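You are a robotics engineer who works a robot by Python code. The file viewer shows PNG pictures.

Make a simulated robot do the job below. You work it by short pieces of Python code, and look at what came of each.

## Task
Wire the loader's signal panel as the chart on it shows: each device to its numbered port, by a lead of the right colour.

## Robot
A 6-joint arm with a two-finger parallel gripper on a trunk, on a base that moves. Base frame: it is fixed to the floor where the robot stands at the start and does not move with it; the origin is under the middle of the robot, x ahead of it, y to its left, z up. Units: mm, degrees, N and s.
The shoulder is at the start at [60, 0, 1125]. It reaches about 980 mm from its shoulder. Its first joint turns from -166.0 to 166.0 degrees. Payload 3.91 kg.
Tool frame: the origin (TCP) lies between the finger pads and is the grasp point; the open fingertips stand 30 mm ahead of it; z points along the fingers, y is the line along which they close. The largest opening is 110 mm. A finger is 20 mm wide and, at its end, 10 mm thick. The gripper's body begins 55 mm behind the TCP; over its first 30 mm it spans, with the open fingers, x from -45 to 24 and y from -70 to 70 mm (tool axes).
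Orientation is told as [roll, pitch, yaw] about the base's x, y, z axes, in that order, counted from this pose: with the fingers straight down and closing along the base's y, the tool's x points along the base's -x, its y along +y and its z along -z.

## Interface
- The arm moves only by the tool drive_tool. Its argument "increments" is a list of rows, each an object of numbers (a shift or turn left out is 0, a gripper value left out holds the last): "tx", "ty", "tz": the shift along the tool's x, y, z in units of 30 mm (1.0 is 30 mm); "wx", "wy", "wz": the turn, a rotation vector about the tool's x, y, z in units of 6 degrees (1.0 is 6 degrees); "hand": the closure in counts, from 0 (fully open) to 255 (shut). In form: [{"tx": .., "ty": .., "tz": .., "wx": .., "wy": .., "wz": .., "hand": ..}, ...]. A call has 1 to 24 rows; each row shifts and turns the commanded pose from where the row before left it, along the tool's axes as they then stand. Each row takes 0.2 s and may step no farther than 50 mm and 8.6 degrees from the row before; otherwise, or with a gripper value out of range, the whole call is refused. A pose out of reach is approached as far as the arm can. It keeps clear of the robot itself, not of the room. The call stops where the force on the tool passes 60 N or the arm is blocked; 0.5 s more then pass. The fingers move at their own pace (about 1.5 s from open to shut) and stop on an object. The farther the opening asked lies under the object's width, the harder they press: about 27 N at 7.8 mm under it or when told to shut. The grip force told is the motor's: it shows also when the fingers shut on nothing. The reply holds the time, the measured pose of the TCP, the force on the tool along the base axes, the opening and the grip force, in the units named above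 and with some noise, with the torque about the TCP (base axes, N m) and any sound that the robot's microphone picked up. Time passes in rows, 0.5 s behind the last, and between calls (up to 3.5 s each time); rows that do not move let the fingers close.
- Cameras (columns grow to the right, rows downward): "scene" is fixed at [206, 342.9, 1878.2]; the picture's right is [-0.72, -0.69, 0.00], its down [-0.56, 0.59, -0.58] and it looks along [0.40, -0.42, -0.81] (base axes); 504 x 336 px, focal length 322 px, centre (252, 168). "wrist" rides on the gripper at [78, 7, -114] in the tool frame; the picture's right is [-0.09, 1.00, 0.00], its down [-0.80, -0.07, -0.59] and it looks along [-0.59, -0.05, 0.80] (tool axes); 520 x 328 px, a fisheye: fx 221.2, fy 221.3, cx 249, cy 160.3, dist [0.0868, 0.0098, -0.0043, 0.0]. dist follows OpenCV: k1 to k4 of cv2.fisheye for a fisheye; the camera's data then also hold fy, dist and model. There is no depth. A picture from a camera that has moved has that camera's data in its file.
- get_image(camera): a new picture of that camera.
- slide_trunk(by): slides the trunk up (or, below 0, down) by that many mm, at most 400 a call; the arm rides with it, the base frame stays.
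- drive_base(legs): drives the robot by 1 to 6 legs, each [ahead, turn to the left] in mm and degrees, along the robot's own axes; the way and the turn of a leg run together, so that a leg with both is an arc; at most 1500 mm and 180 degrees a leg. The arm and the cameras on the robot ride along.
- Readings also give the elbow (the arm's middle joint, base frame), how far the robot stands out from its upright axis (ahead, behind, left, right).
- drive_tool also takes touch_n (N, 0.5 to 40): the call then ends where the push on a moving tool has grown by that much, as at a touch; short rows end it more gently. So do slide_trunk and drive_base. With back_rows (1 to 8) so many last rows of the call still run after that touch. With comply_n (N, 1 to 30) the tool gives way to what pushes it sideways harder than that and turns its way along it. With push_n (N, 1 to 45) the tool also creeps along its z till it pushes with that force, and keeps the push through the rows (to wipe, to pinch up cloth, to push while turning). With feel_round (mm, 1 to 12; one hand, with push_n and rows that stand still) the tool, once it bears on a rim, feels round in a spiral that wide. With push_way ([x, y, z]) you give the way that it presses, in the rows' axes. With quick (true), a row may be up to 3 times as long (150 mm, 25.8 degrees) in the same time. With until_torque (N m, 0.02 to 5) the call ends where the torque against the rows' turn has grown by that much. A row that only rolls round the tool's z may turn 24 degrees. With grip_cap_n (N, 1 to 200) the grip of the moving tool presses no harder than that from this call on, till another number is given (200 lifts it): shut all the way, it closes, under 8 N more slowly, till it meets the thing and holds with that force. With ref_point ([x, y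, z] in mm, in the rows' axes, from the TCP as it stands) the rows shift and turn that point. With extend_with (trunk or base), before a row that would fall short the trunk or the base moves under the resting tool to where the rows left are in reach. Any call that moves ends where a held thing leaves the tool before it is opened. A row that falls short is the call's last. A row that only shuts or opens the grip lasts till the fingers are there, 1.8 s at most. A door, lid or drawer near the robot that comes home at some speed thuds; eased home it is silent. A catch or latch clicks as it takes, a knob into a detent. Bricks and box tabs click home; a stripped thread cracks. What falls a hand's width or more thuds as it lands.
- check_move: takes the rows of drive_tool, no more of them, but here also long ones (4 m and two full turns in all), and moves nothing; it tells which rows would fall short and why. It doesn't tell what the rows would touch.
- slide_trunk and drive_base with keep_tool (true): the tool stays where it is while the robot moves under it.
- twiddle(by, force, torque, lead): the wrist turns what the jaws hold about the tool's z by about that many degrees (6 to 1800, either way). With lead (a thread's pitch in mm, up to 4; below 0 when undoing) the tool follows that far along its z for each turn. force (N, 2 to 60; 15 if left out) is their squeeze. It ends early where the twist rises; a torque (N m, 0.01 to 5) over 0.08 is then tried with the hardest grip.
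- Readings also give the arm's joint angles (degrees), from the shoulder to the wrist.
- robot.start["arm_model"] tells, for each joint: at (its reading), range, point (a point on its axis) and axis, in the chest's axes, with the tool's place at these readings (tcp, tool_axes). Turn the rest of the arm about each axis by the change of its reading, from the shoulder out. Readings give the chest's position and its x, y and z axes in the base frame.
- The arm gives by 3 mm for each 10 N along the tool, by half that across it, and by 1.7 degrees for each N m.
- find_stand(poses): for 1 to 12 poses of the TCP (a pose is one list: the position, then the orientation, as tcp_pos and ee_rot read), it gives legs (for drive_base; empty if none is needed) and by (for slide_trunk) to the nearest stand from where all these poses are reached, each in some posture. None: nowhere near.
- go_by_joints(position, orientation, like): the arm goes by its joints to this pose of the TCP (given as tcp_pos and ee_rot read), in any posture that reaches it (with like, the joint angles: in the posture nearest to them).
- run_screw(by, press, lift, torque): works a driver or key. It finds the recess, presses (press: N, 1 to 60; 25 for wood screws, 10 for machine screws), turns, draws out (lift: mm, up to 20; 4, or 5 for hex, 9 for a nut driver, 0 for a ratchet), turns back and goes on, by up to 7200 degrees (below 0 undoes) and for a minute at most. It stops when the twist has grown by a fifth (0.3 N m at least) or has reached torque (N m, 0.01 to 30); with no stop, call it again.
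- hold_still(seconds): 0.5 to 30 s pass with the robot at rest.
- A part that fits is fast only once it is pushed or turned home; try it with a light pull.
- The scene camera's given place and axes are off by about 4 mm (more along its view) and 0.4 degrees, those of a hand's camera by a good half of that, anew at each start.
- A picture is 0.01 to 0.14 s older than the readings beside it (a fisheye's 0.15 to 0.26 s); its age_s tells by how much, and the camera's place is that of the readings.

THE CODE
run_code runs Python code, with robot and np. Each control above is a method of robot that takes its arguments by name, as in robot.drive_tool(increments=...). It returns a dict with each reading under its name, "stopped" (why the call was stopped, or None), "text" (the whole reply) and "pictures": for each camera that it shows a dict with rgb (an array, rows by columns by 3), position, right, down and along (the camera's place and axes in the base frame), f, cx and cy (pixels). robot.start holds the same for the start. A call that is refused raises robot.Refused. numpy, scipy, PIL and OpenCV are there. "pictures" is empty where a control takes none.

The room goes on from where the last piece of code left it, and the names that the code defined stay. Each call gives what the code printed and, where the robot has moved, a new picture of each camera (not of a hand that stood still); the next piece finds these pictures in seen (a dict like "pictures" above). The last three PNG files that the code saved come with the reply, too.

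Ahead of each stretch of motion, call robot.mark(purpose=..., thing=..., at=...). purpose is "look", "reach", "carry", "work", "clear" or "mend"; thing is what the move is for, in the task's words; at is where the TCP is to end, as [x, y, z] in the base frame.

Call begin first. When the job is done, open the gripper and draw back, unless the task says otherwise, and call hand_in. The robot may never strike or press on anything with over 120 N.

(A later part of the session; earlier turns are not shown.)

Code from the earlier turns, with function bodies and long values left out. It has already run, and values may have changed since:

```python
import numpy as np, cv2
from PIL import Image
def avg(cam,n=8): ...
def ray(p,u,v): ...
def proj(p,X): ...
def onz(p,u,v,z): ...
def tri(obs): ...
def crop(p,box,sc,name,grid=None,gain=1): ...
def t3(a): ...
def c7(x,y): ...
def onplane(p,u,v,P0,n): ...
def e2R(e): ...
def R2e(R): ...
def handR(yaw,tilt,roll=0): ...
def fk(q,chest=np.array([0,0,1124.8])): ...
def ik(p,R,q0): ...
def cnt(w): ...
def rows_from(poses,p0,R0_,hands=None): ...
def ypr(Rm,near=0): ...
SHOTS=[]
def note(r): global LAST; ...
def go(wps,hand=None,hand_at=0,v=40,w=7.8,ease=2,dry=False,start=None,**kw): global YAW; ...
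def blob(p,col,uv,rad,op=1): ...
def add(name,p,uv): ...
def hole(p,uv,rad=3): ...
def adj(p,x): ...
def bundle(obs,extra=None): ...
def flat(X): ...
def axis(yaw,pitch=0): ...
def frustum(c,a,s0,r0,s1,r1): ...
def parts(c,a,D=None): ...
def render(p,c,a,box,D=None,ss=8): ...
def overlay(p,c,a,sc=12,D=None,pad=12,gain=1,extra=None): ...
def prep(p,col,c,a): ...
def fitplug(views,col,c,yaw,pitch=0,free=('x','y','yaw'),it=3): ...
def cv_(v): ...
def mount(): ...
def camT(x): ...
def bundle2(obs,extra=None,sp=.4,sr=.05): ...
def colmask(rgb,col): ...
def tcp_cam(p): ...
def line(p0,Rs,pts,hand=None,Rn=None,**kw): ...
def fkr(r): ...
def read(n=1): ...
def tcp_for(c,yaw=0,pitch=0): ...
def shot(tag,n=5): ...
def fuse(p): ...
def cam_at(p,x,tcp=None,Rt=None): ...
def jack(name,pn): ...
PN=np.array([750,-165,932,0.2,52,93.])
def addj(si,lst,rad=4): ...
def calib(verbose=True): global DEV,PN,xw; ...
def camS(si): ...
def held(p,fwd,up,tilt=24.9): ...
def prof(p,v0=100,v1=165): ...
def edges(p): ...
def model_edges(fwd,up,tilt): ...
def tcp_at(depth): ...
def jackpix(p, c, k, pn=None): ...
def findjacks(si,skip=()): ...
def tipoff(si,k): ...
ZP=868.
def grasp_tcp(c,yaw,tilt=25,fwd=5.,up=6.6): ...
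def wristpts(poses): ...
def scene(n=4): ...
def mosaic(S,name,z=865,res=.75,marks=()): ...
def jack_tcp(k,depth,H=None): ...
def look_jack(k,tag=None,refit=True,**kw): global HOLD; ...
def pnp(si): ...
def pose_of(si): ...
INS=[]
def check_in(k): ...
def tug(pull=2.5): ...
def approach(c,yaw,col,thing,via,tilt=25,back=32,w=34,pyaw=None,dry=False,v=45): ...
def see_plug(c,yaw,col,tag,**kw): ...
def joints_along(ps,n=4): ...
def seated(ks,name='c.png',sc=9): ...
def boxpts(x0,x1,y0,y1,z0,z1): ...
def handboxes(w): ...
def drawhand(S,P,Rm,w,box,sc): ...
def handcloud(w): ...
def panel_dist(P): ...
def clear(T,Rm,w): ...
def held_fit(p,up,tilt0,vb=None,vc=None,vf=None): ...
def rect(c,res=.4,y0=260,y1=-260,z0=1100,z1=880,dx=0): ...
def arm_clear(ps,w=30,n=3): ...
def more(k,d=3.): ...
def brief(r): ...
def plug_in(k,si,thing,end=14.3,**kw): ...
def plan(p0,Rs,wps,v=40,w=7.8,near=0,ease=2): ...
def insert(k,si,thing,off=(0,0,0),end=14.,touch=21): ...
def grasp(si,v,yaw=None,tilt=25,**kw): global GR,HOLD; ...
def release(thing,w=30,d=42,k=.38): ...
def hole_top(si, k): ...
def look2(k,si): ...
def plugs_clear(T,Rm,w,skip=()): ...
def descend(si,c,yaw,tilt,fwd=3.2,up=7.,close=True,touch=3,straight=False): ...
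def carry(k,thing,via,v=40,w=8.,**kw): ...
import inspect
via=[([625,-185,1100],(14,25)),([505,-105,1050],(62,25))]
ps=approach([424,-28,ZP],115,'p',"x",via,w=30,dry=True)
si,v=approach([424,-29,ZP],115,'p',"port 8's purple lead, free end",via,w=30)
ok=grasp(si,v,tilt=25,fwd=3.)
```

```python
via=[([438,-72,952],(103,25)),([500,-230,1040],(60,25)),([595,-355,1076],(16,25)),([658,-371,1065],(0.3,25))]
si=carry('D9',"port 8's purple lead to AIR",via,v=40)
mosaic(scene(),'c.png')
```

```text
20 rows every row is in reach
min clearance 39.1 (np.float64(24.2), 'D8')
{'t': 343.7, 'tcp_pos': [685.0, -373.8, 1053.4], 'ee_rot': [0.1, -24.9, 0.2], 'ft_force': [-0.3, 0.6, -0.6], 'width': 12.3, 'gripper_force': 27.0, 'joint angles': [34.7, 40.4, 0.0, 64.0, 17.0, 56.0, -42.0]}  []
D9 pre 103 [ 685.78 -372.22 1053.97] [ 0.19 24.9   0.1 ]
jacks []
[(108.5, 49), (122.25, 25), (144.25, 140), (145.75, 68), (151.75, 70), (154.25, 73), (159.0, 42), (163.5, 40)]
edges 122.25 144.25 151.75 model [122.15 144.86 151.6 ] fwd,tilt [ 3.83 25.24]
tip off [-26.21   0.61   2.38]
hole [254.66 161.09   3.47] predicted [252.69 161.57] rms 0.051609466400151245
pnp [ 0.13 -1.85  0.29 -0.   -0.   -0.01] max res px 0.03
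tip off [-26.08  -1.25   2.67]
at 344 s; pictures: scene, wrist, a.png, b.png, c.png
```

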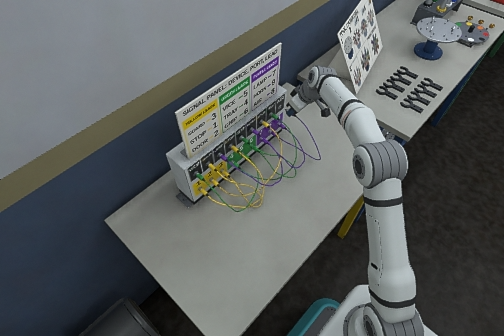

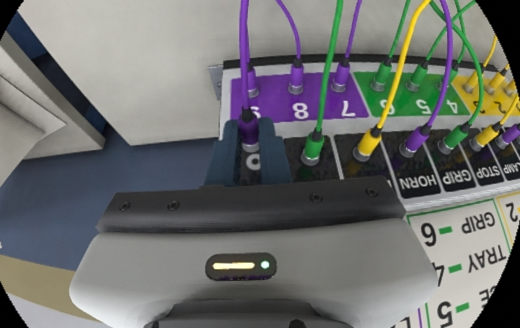

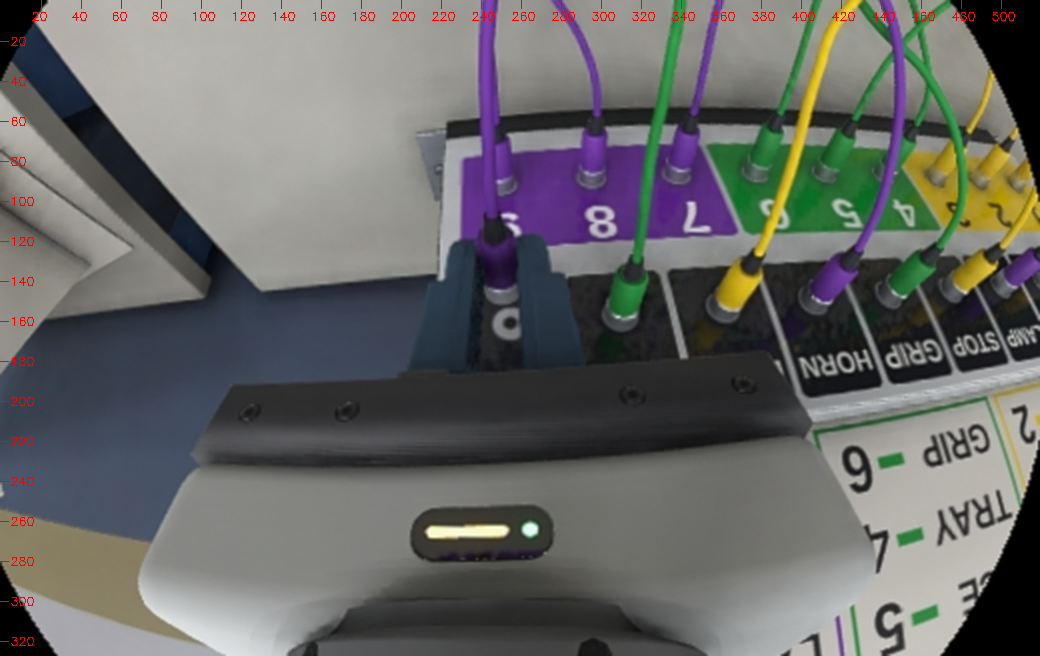

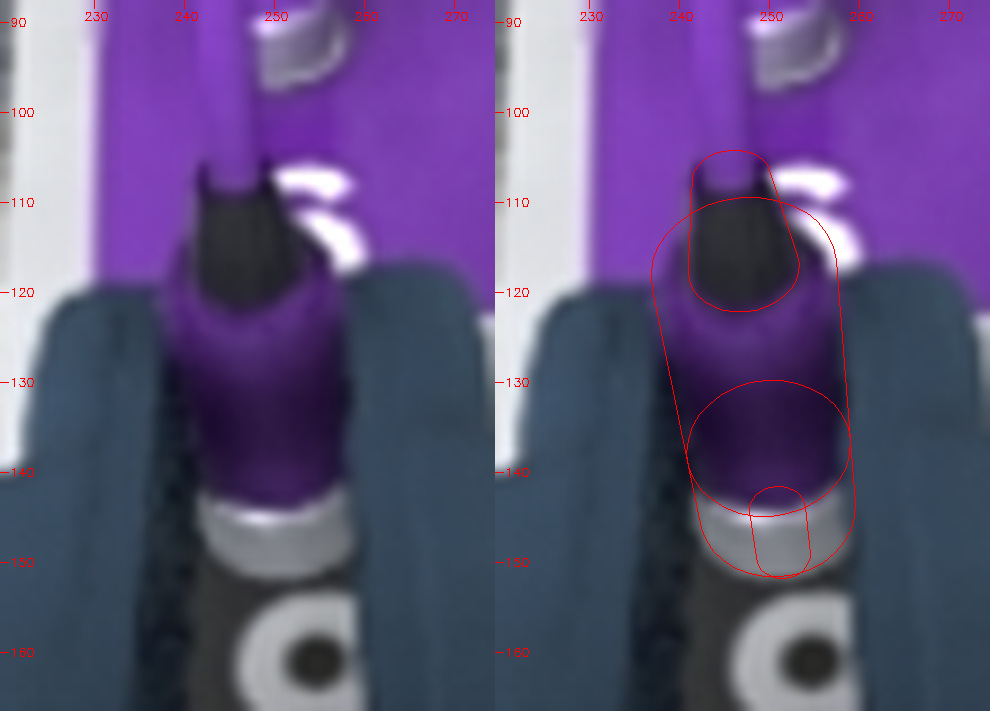

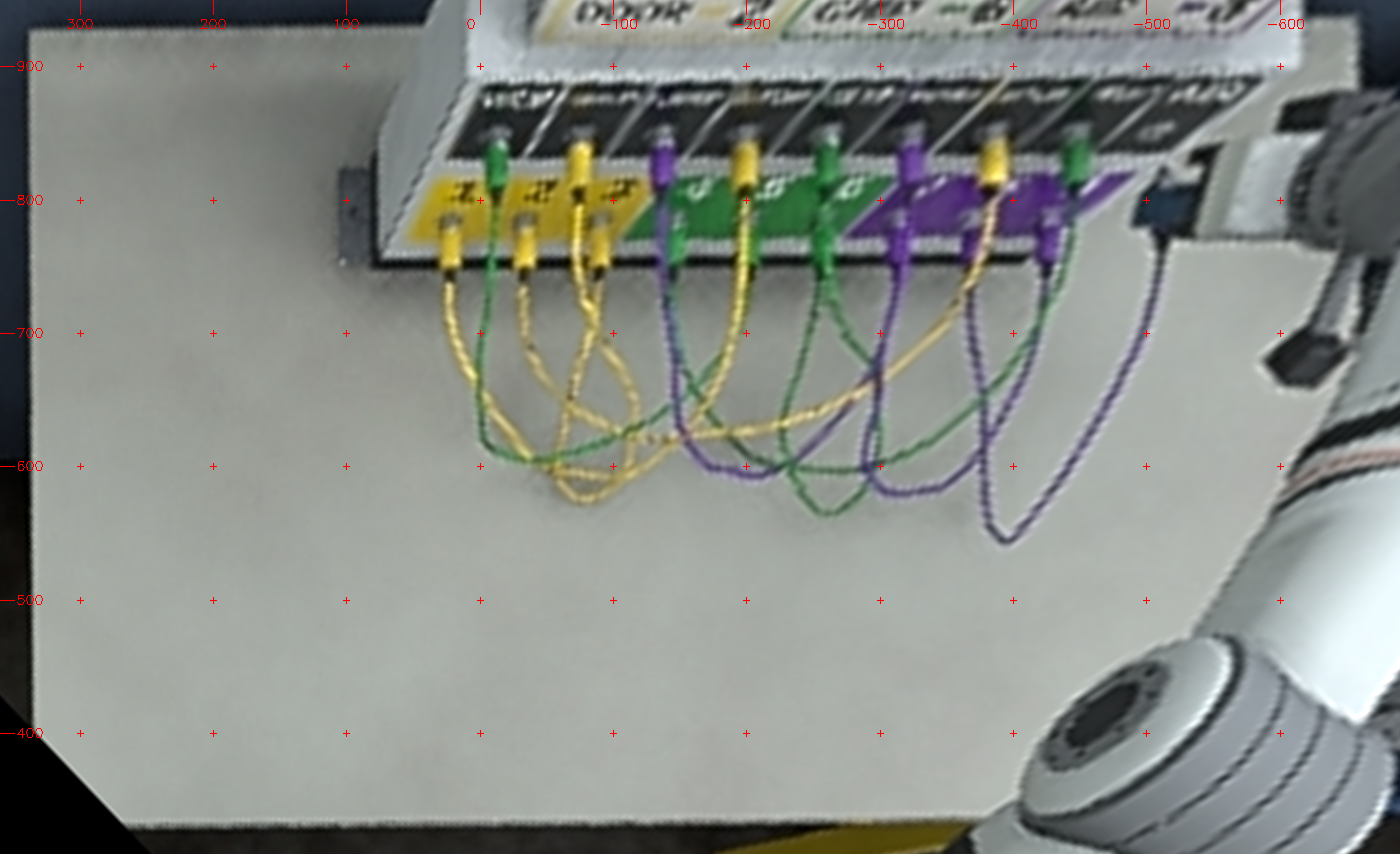

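```python
c=camS(si); n=axis(PN[3]); ims=[overlay(c,jack(k,PN)-n*22,n,sc=7,gain=1.3,pad=6) for k in ['D8','D7','P8']]
h=max(i.shape[0] for i in ims); Image.fromarray(np.hstack([np.pad(i,((0,h-i.shape[0]),(0,0),(0,0))) for i in ims])).save('c.png')
c=camS(98); ims=[overlay(c,jack(k,PN)-n*22,n,sc=7,gain=1.3,pad=6) for k in ['D5','D4','P5']]
h=max(i.shape[0] for i in ims); Image.fromarray(np.hstack([np.pad(i,((0,h-i.shape[0]),(0,0),(0,0))) for i in ims])).save('b.png')
```

```text
at 344 s; pictures: c.png, b.png
```

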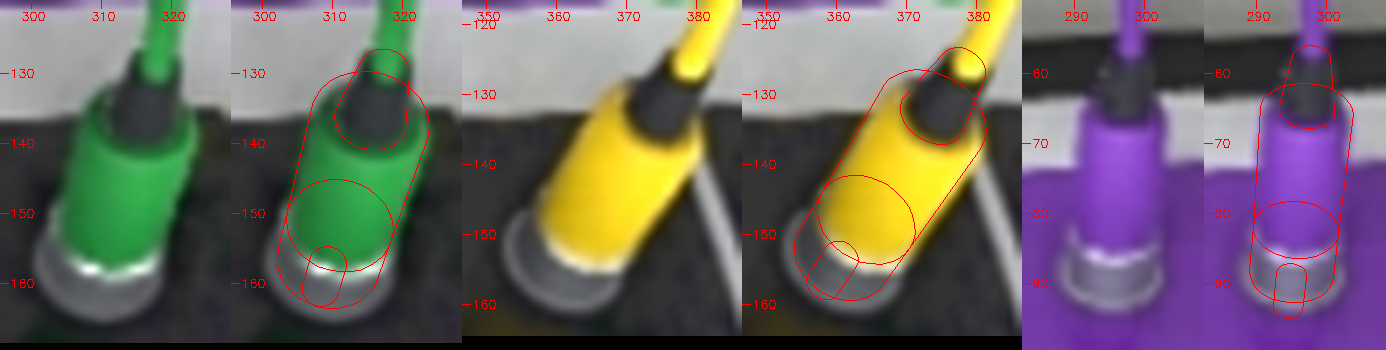

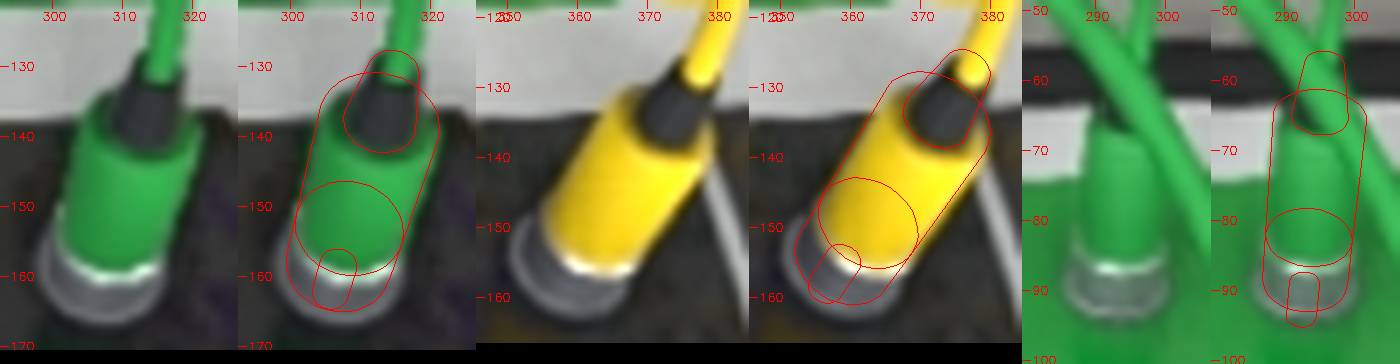

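```python
print(plug_in('D9',si,"port 8's purple lead into AIR",end=14.8,touch=22))
```

```text
{'t': 347.8, 'tcp_pos': [720.1, -372.3, 1051.0], 'ee_rot': [0.2, -24.0, 1.0], 'ft_force': [-18.9, 4.3, 2.5], 'width': 12.7, 'gripper_force': 27.2, 'joint angles': [33.0, 46.9, 0.0, 52.6, 15.2, 61.3, -39.1]}  ['heard: snap']
D9 in 104 [ 719.07 -373.31 1050.86] [ 0.97 24.04  0.21]
tip off [ 6.7   0.08 -1.28] [(107.75, 43), (121.5, 47), (124.25, 19), (144.25, 144), (145.75, 67), (153.75, 44)]
snap True push 18.8
(True, np.float64(18.844778674945417))
at 348 s; pictures: scene, wrist, c.png, a.png
```

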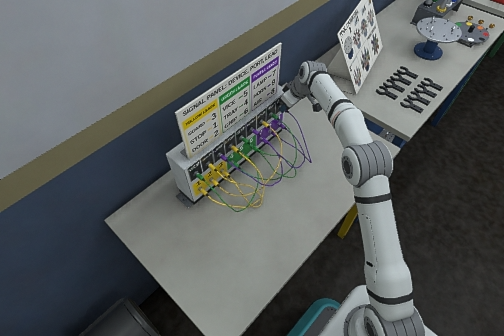

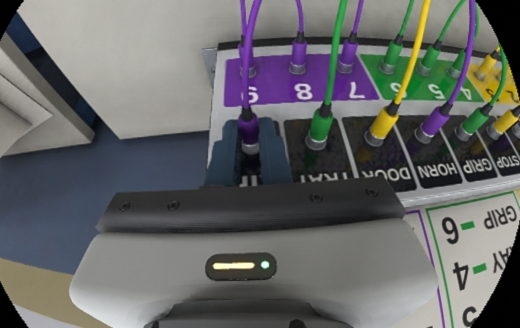

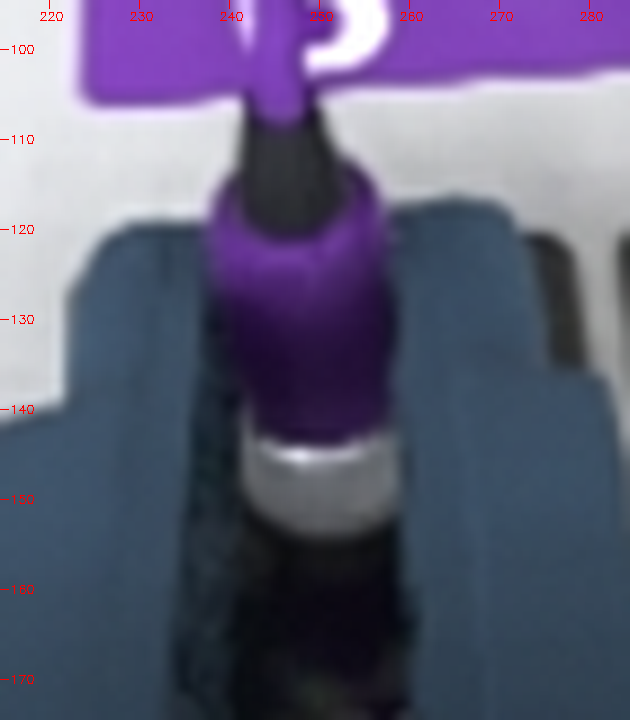

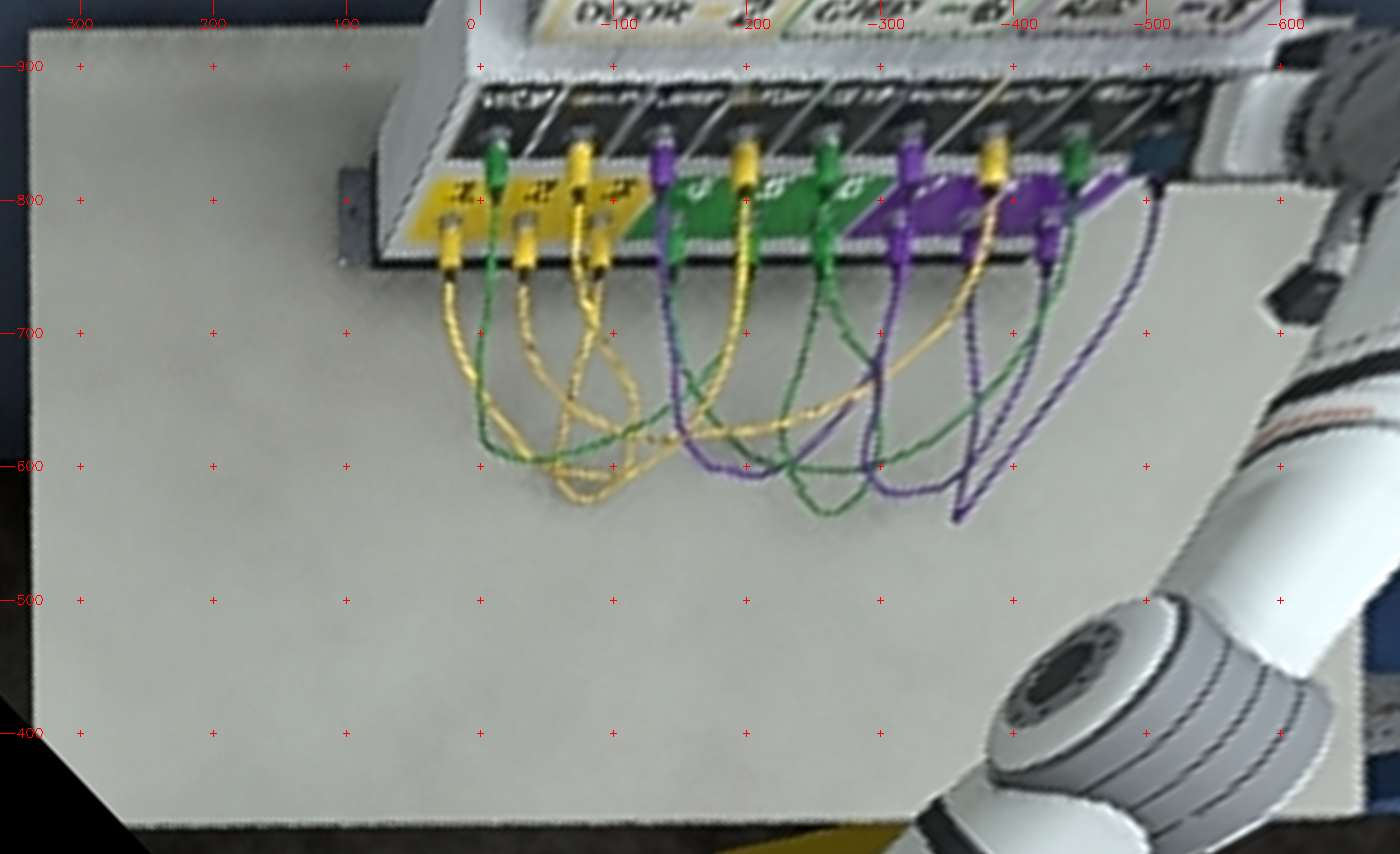

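```python
s2=more('D9',2.0)
```

```text
{'t': 348.6, 'tcp_pos': [720.3, -372.0, 1051.2], 'ee_rot': [0.1, -23.8, 0.9], 'ft_force': [-22.7, 2.2, 0.0], 'width': 12.7, 'gripper_force': 27.3, 'joint angles': [32.8, 47.0, 0.0, 52.3, 14.8, 61.6, -38.6]}  []
D9 in 105 [ 719.56 -372.53 1051.27] [ 0.91 23.71  0.08]
tip off [ 7.04  0.74 -1.07] [(107.5, 54), (121.5, 51), (124.0, 23), (142.25, 12), (144.25, 145), (145.75, 70), (153.75, 45)]
at 349 s; pictures: scene, wrist, c.png
```

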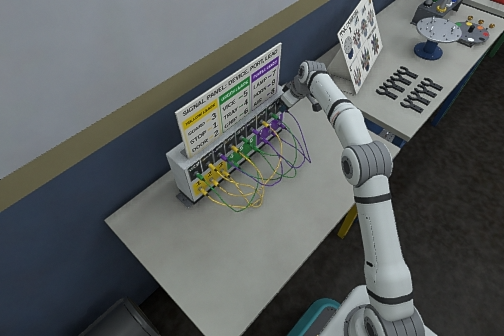

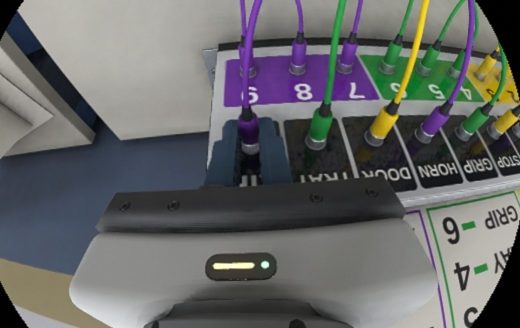

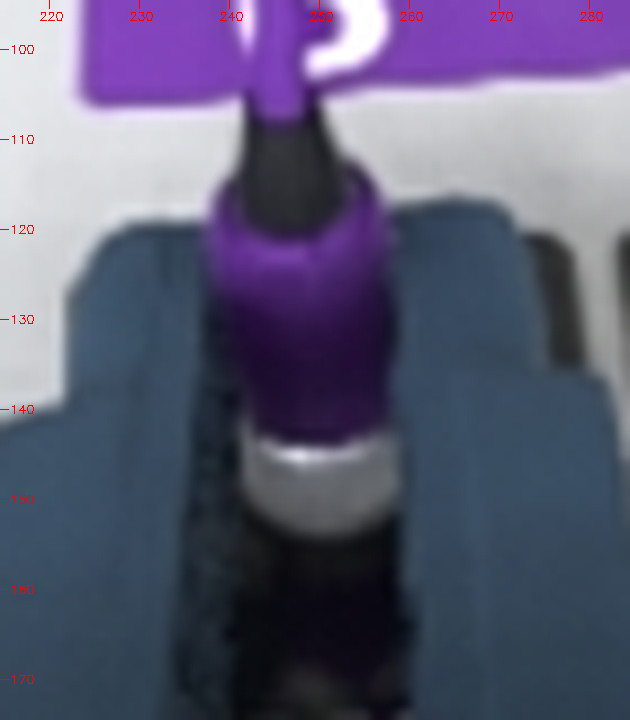

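```python
ims=[]
for s in [84,89,94,99,104,105]:
    im=SHOTS[s]['rgb'][135:162,236:266].astype(np.float32)
    im=np.clip((im/255)**.8*255*1.5,0,255).astype(np.uint8)
    ims.append(cv2.resize(im,None,fx=8,fy=12,interpolation=cv2.INTER_CUBIC))
    print(s,np.round(SHOTS[s]['rgb'][143:158,248:253].mean((1,2))).astype(int))
Image.fromarray(np.hstack(ims)).save('c.png')
```

```text
84 [ 43  52  81 131  98  67  65  66  64  65  68  45  22  16  18]
89 [ 42  58  87 110  85  65  64  65  64  67  69  44  21  16  16]
94 [ 31  69 133  91  71  72  74  73  73  73  43  21  17  17  16]
99 [40 70 91 74 68 69 70 69 67 57 29 16 15 15 14]
104 [ 31  68 142 117  91  82  80  77  74  70  65  42  21  16  16]
105 [ 30  66 139 114  89  81  79  76  73  69  63  39  19  15  16]
at 349 s; pictures: c.png
```

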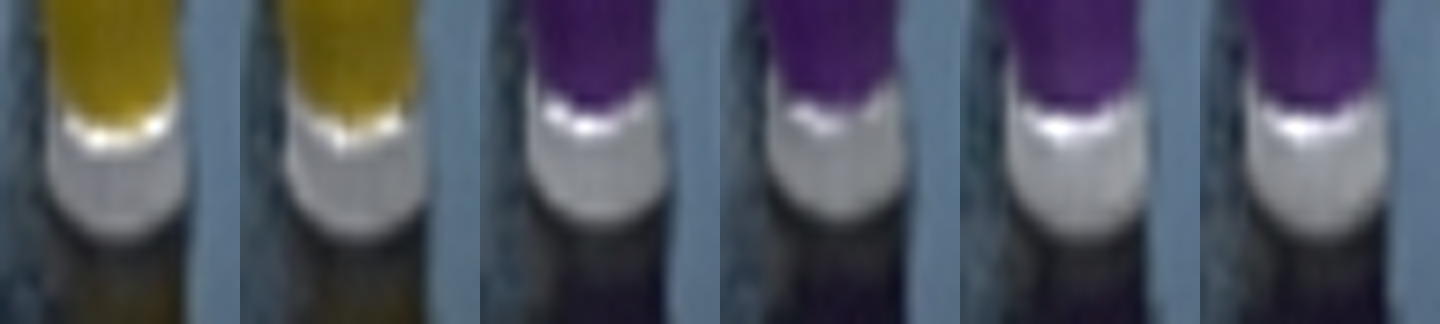

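```python
release("port 8's purple lead in AIR")
seated(['D9','D8'])
ims=[]
for s in [85,90,95,100,len(SHOTS)-1]:
    im=SHOTS[s]['rgb'][84:136,236:266].astype(np.float32)
    im=np.clip((im/255)**.8*255*1.3,0,255).astype(np.uint8)
    ims.append(cv2.resize(im,None,fx=9,fy=12,interpolation=cv2.INTER_CUBIC))
    print(s,np.round(SHOTS[s]['rgb'][116:134,248:253].mean((1,2))).astype(int))
Image.fromarray(np.hstack(ims)).save('b.png')
```

```text
{'t': 350.7, 'tcp_pos': [702.1, -371.4, 1087.7], 'ee_rot': [-0.1, -24.8, 0.9], 'ft_force': [0.1, -0.1, -0.4], 'width': 30.7, 'gripper_force': 0.2, 'joint angles': [33.8, 42.4, 0.0, 55.2, 15.6, 62.4, -39.5]}  []
seated 106 [ 702.65 -371.63 1088.09] [ 0.9  24.86 -0.09]
85 [122 125 136 155 147 106  81  81  81  83  89  79  51  30  31  34  36  38]
90 [110 110 113 117 126 157 185  99  79  83  81  85  95  92  43  28  32  35]
95 [ 84  85  84  84 101 146 175  96  76  79  81  88  90  71  34  29  30  30]
100 [ 80  79  77  80 118 149 105  78  76  77  79  88  77  41  26  31  30  29]
106 [ 86  86  86  84  85 111 147 103  88  87  86  84  86  90  86  39  27  31]
at 351 s; pictures: scene, wrist, c.png, b.png
```

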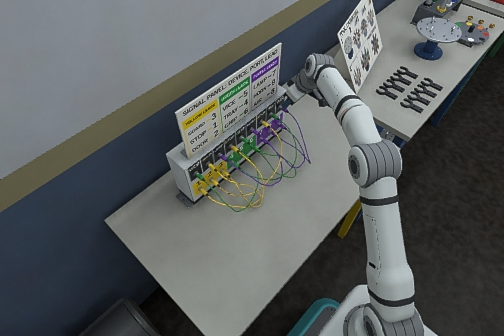

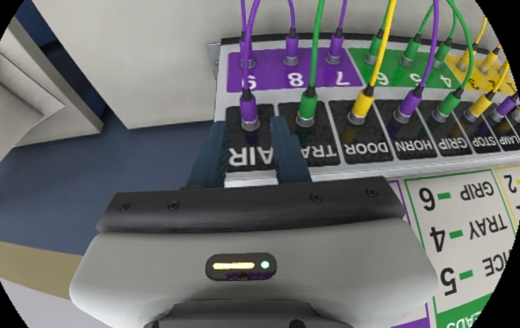

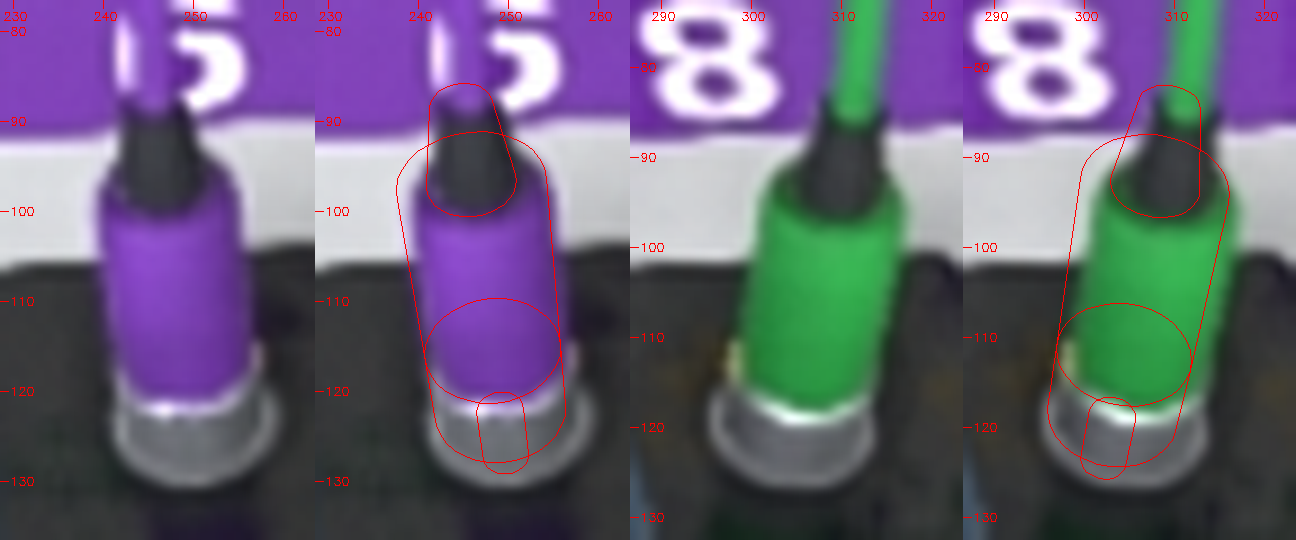

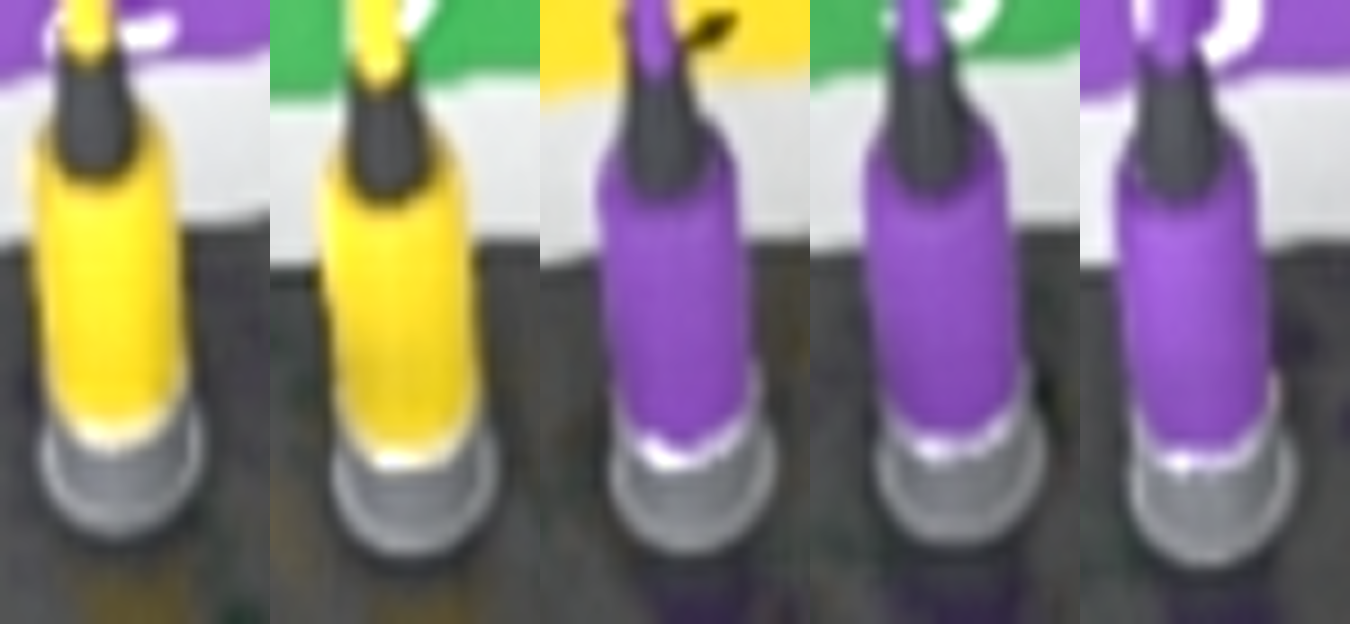

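```python
from scipy.ndimage import map_coordinates
def gap(s,k):
    c=camS(s); n=axis(PN[3]); J=jack(k,PN); rgb=SHOTS[s]['rgb'].astype(float)
    C=np.array(c['position']); u=C-J; u=u-n*(u@n); u/=np.linalg.norm(u); t=np.cross(n,u)
    # lateral recentring by colour
    def samp(P): 
        uv=proj(c,P.reshape(-1,3)); return np.stack([map_coordinates(rgb[...,i],[uv[:,1],uv[:,0]],order=3) for i in range(3)],-1).reshape(P.shape[:-1]+(3,))
    ls=np.arange(-12,12.1,.25); ss=np.arange(-20,10,.1)
    uv=proj(c,[J,J-n*30])
    if uv.min()<12 or uv[:,0].max()>500: return None
    I=samp(J+u*7+ss[:,None,None]*n+np.linspace(-1.2,1.2,5)[None,:,None]*t).mean(1)
    ch=(I.max(1)-I.min(1)); V=I.max(1)
    c0=np.median(ch[(ss>-19)&(ss<-14)])
    if c0<35: return None
    i1=np.argmax((ch<.5*c0)&(ss>-14)); s1=ss[i1]
    m=(ss>s1+4)&(ss<s1+8); g=np.median(V[m])
    if k[0]=='D':
        bg=np.min(V[(ss>s1+12)&(ss<s1+18)]) if ((ss>s1+12)&(ss<s1+18)).any() else 25
        i2=np.argmax((V<(g+bg)/2)&(ss>s1+8))
    else:
        mm=(ss>s1+14); cb=np.max(ch[mm]) if mm.any() else 60
        i2=np.argmax((ch>cb/2)&(ss>s1+8))
    d=(C-J); tn=abs(d@n)/(d@u)   # mm along axis per mm of radius
    return ss[i2]-s1, tn
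for s in [85,88,90,93,95,98,100,103,106]:
    out=[]
    for k in ['D%d'%i for i in range(1,10)]:
        g=gap(s,k)
        if g and g[0]>5 and abs(jack(k,PN)[1]-SHOTS[s]['tcp'][1])<115: out.append('%s %.1f(%.2f)'%(k,g[0],g[1]))
    print(s,' '.join(out))
for s in [85,88,90,93,95,98,100,103,106]:
    out=[]
    for k in ['P%d'%i for i in range(1,10)]:
        g=gap(s,k)
        if g and g[0]>5 and abs(jack(k,PN)[1]-SHOTS[s]['tcp'][1])<115: out.append('%s %.1f(%.2f)'%(k,g[0],g[1]))
    print(s,' '.join(out))
print(INS)
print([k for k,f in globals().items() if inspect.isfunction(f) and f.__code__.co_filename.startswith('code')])
```

```text
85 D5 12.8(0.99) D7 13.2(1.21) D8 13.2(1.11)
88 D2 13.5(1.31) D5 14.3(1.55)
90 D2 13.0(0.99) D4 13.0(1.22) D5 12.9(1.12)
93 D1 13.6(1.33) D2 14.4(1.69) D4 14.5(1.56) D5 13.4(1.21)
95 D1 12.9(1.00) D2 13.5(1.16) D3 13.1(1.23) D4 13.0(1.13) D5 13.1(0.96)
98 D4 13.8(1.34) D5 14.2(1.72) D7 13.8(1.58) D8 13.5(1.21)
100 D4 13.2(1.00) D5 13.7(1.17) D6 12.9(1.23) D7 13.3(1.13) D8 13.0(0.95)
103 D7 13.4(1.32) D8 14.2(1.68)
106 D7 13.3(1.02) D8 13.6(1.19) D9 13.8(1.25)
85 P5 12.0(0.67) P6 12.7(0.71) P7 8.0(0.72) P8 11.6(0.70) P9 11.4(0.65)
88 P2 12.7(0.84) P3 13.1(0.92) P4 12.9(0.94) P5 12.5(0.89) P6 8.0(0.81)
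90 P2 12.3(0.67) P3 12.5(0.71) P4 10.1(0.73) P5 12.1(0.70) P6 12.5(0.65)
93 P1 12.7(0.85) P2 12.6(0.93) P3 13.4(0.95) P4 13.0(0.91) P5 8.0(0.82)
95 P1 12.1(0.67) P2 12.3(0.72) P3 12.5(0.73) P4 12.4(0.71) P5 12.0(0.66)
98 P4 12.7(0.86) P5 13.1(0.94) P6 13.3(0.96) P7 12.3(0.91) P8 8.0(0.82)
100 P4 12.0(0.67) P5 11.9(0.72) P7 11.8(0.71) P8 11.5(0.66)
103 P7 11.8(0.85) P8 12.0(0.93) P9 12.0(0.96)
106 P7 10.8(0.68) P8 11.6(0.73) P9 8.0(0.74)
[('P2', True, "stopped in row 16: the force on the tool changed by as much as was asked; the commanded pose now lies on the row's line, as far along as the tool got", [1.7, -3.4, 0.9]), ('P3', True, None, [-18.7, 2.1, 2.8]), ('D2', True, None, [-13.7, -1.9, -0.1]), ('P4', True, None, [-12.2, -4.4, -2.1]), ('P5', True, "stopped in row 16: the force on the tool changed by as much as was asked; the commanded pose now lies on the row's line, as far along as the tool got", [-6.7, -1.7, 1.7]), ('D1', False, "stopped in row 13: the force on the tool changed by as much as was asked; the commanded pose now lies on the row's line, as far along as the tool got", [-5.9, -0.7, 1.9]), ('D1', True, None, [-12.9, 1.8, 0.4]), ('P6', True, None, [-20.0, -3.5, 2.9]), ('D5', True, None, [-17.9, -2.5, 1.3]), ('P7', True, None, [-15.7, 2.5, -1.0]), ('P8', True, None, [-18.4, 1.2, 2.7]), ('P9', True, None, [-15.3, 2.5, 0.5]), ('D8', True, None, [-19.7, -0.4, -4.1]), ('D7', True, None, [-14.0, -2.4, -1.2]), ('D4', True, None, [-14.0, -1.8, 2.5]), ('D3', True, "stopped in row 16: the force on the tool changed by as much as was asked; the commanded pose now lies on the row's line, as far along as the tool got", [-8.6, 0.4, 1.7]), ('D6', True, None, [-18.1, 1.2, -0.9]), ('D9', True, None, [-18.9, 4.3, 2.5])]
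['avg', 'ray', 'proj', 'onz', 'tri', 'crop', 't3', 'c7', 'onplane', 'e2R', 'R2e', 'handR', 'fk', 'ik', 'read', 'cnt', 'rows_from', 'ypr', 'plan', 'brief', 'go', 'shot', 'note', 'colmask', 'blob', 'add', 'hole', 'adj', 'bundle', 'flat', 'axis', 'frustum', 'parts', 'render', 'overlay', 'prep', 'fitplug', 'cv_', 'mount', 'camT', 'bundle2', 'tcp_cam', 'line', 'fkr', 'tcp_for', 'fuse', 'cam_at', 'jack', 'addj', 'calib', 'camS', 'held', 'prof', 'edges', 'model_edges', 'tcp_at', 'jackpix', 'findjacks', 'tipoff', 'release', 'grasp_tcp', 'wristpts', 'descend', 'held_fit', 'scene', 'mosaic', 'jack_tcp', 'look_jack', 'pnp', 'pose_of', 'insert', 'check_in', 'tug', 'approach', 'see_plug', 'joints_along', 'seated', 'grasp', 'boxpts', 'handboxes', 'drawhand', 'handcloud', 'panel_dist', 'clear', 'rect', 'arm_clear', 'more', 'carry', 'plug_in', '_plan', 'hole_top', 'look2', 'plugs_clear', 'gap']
at 351 s; pictures: none, as the robot has not moved
```

```python
wps=[([640,-345,1125],(3,25)),([550,-280,1160],(8,25))]
ps=go(wps,dry=True,v=40)
print(min(clear(p,Rm,110)[0] for p,Rm in ps[1:]), min(plugs_clear(p,Rm,110) for p,Rm in ps[1:]))
robot.mark(purpose='clear',thing='the wired signal panel',at=[550.,-280.,1160.])
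r=go(wps,hand=0,hand_at=2,v=40)
w=shot('final',4); crop(w,(130,0,520,200),4,'a.png',20,1.2)
sc=scene(); mosaic(sc,'b.png'); crop(sc,(150,30,330,230),6,'c.png',20,1.2)
```

```text
9 rows every row is in reach
54.9 (np.float64(48.0), 'D8')
{'t': 352.8, 'tcp_pos': [549.3, -280.1, 1161.1], 'ee_rot': [0.2, -24.9, 7.9], 'ft_force': [0.5, 0.0, -0.6], 'width': 110.2, 'gripper_force': 0.1, 'joint angles': [35.9, 13.4, 0.0, 89.8, 19.8, 59.8, -51.3]}  []
final 107 [ 549.28 -280.72 1162.  ] [ 7.91 24.94  0.1 ]
at 353 s; pictures: scene, wrist, a.png, b.png, c.png
```

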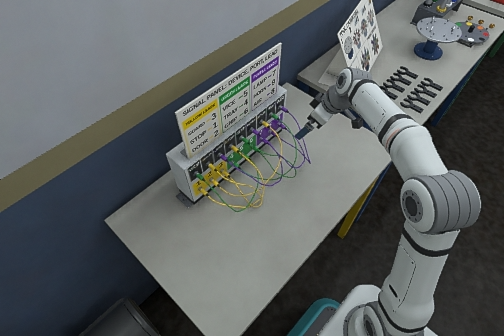

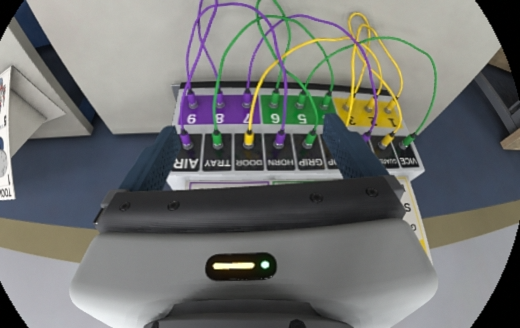

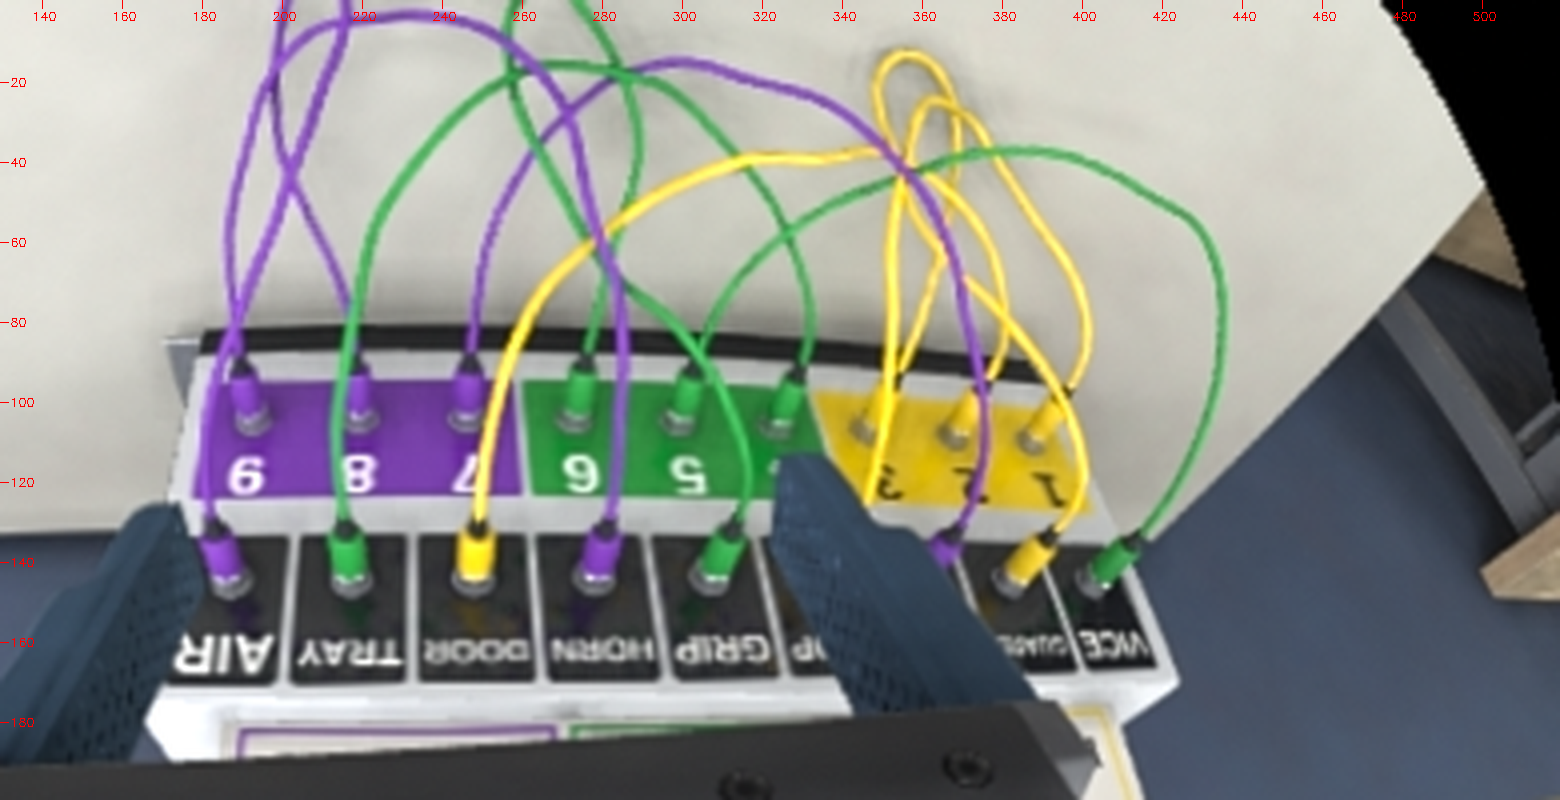

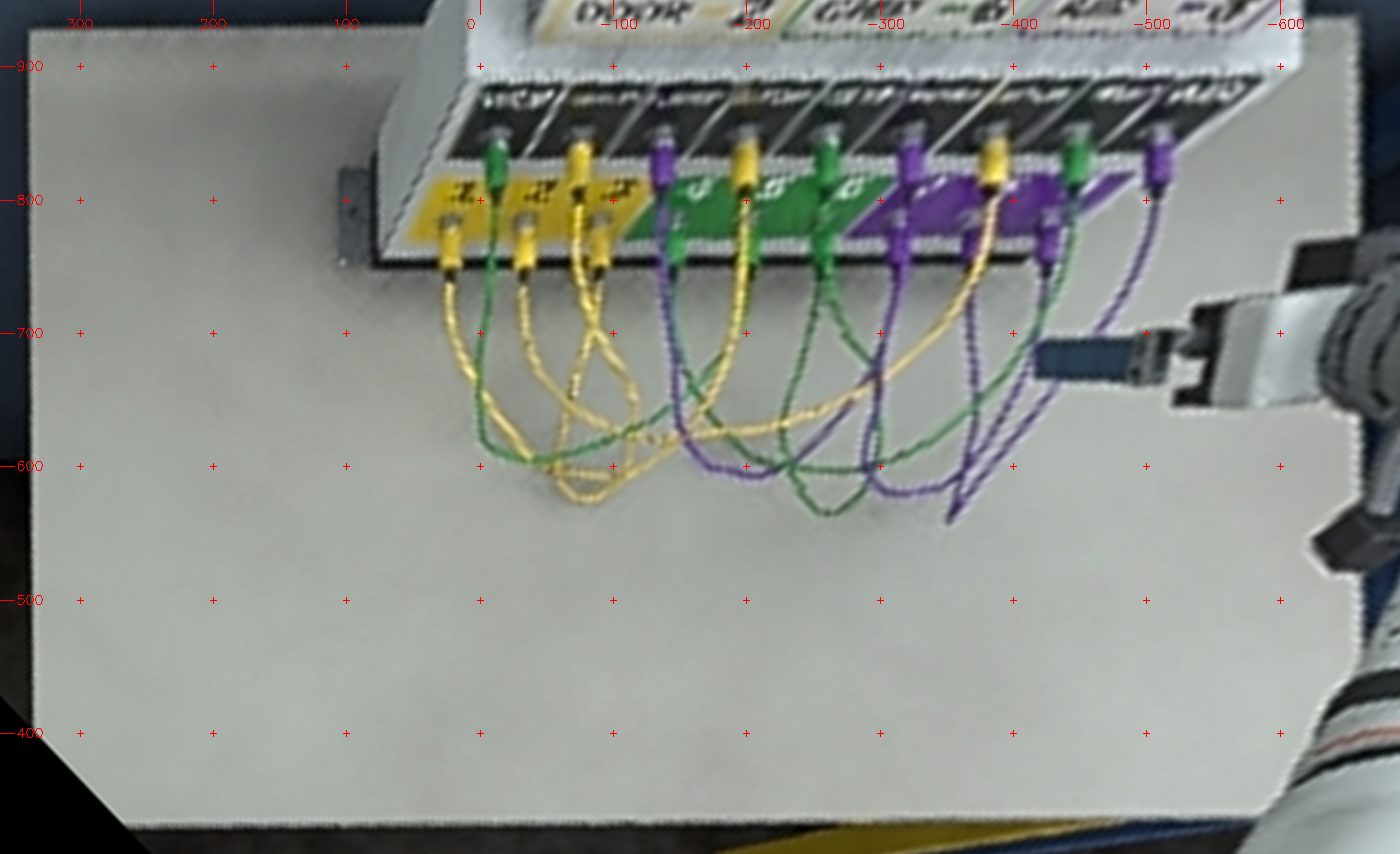

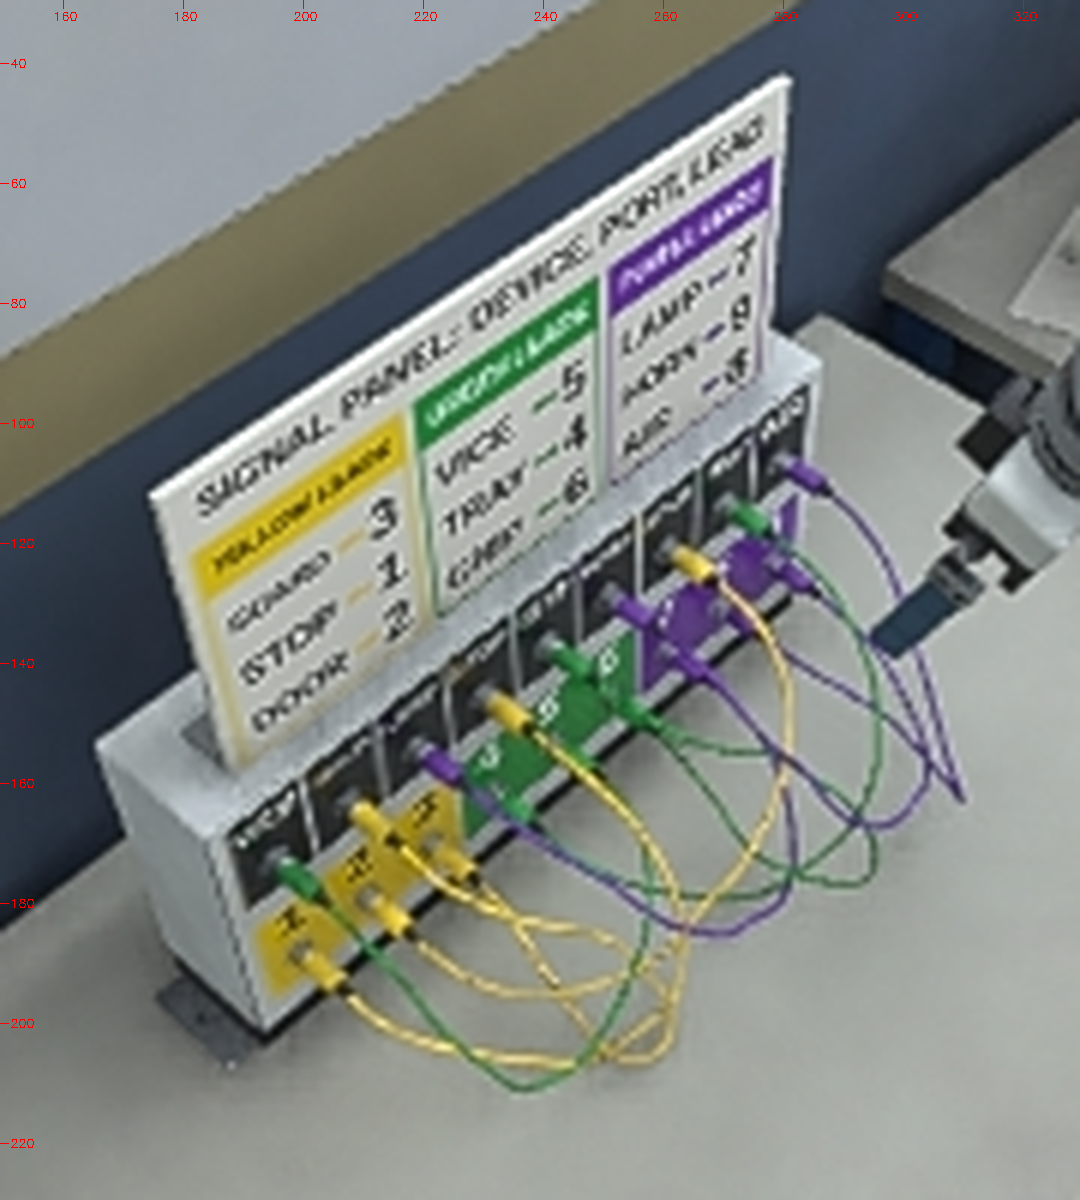

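Request:
hand_in()

```text
Handed in.
```

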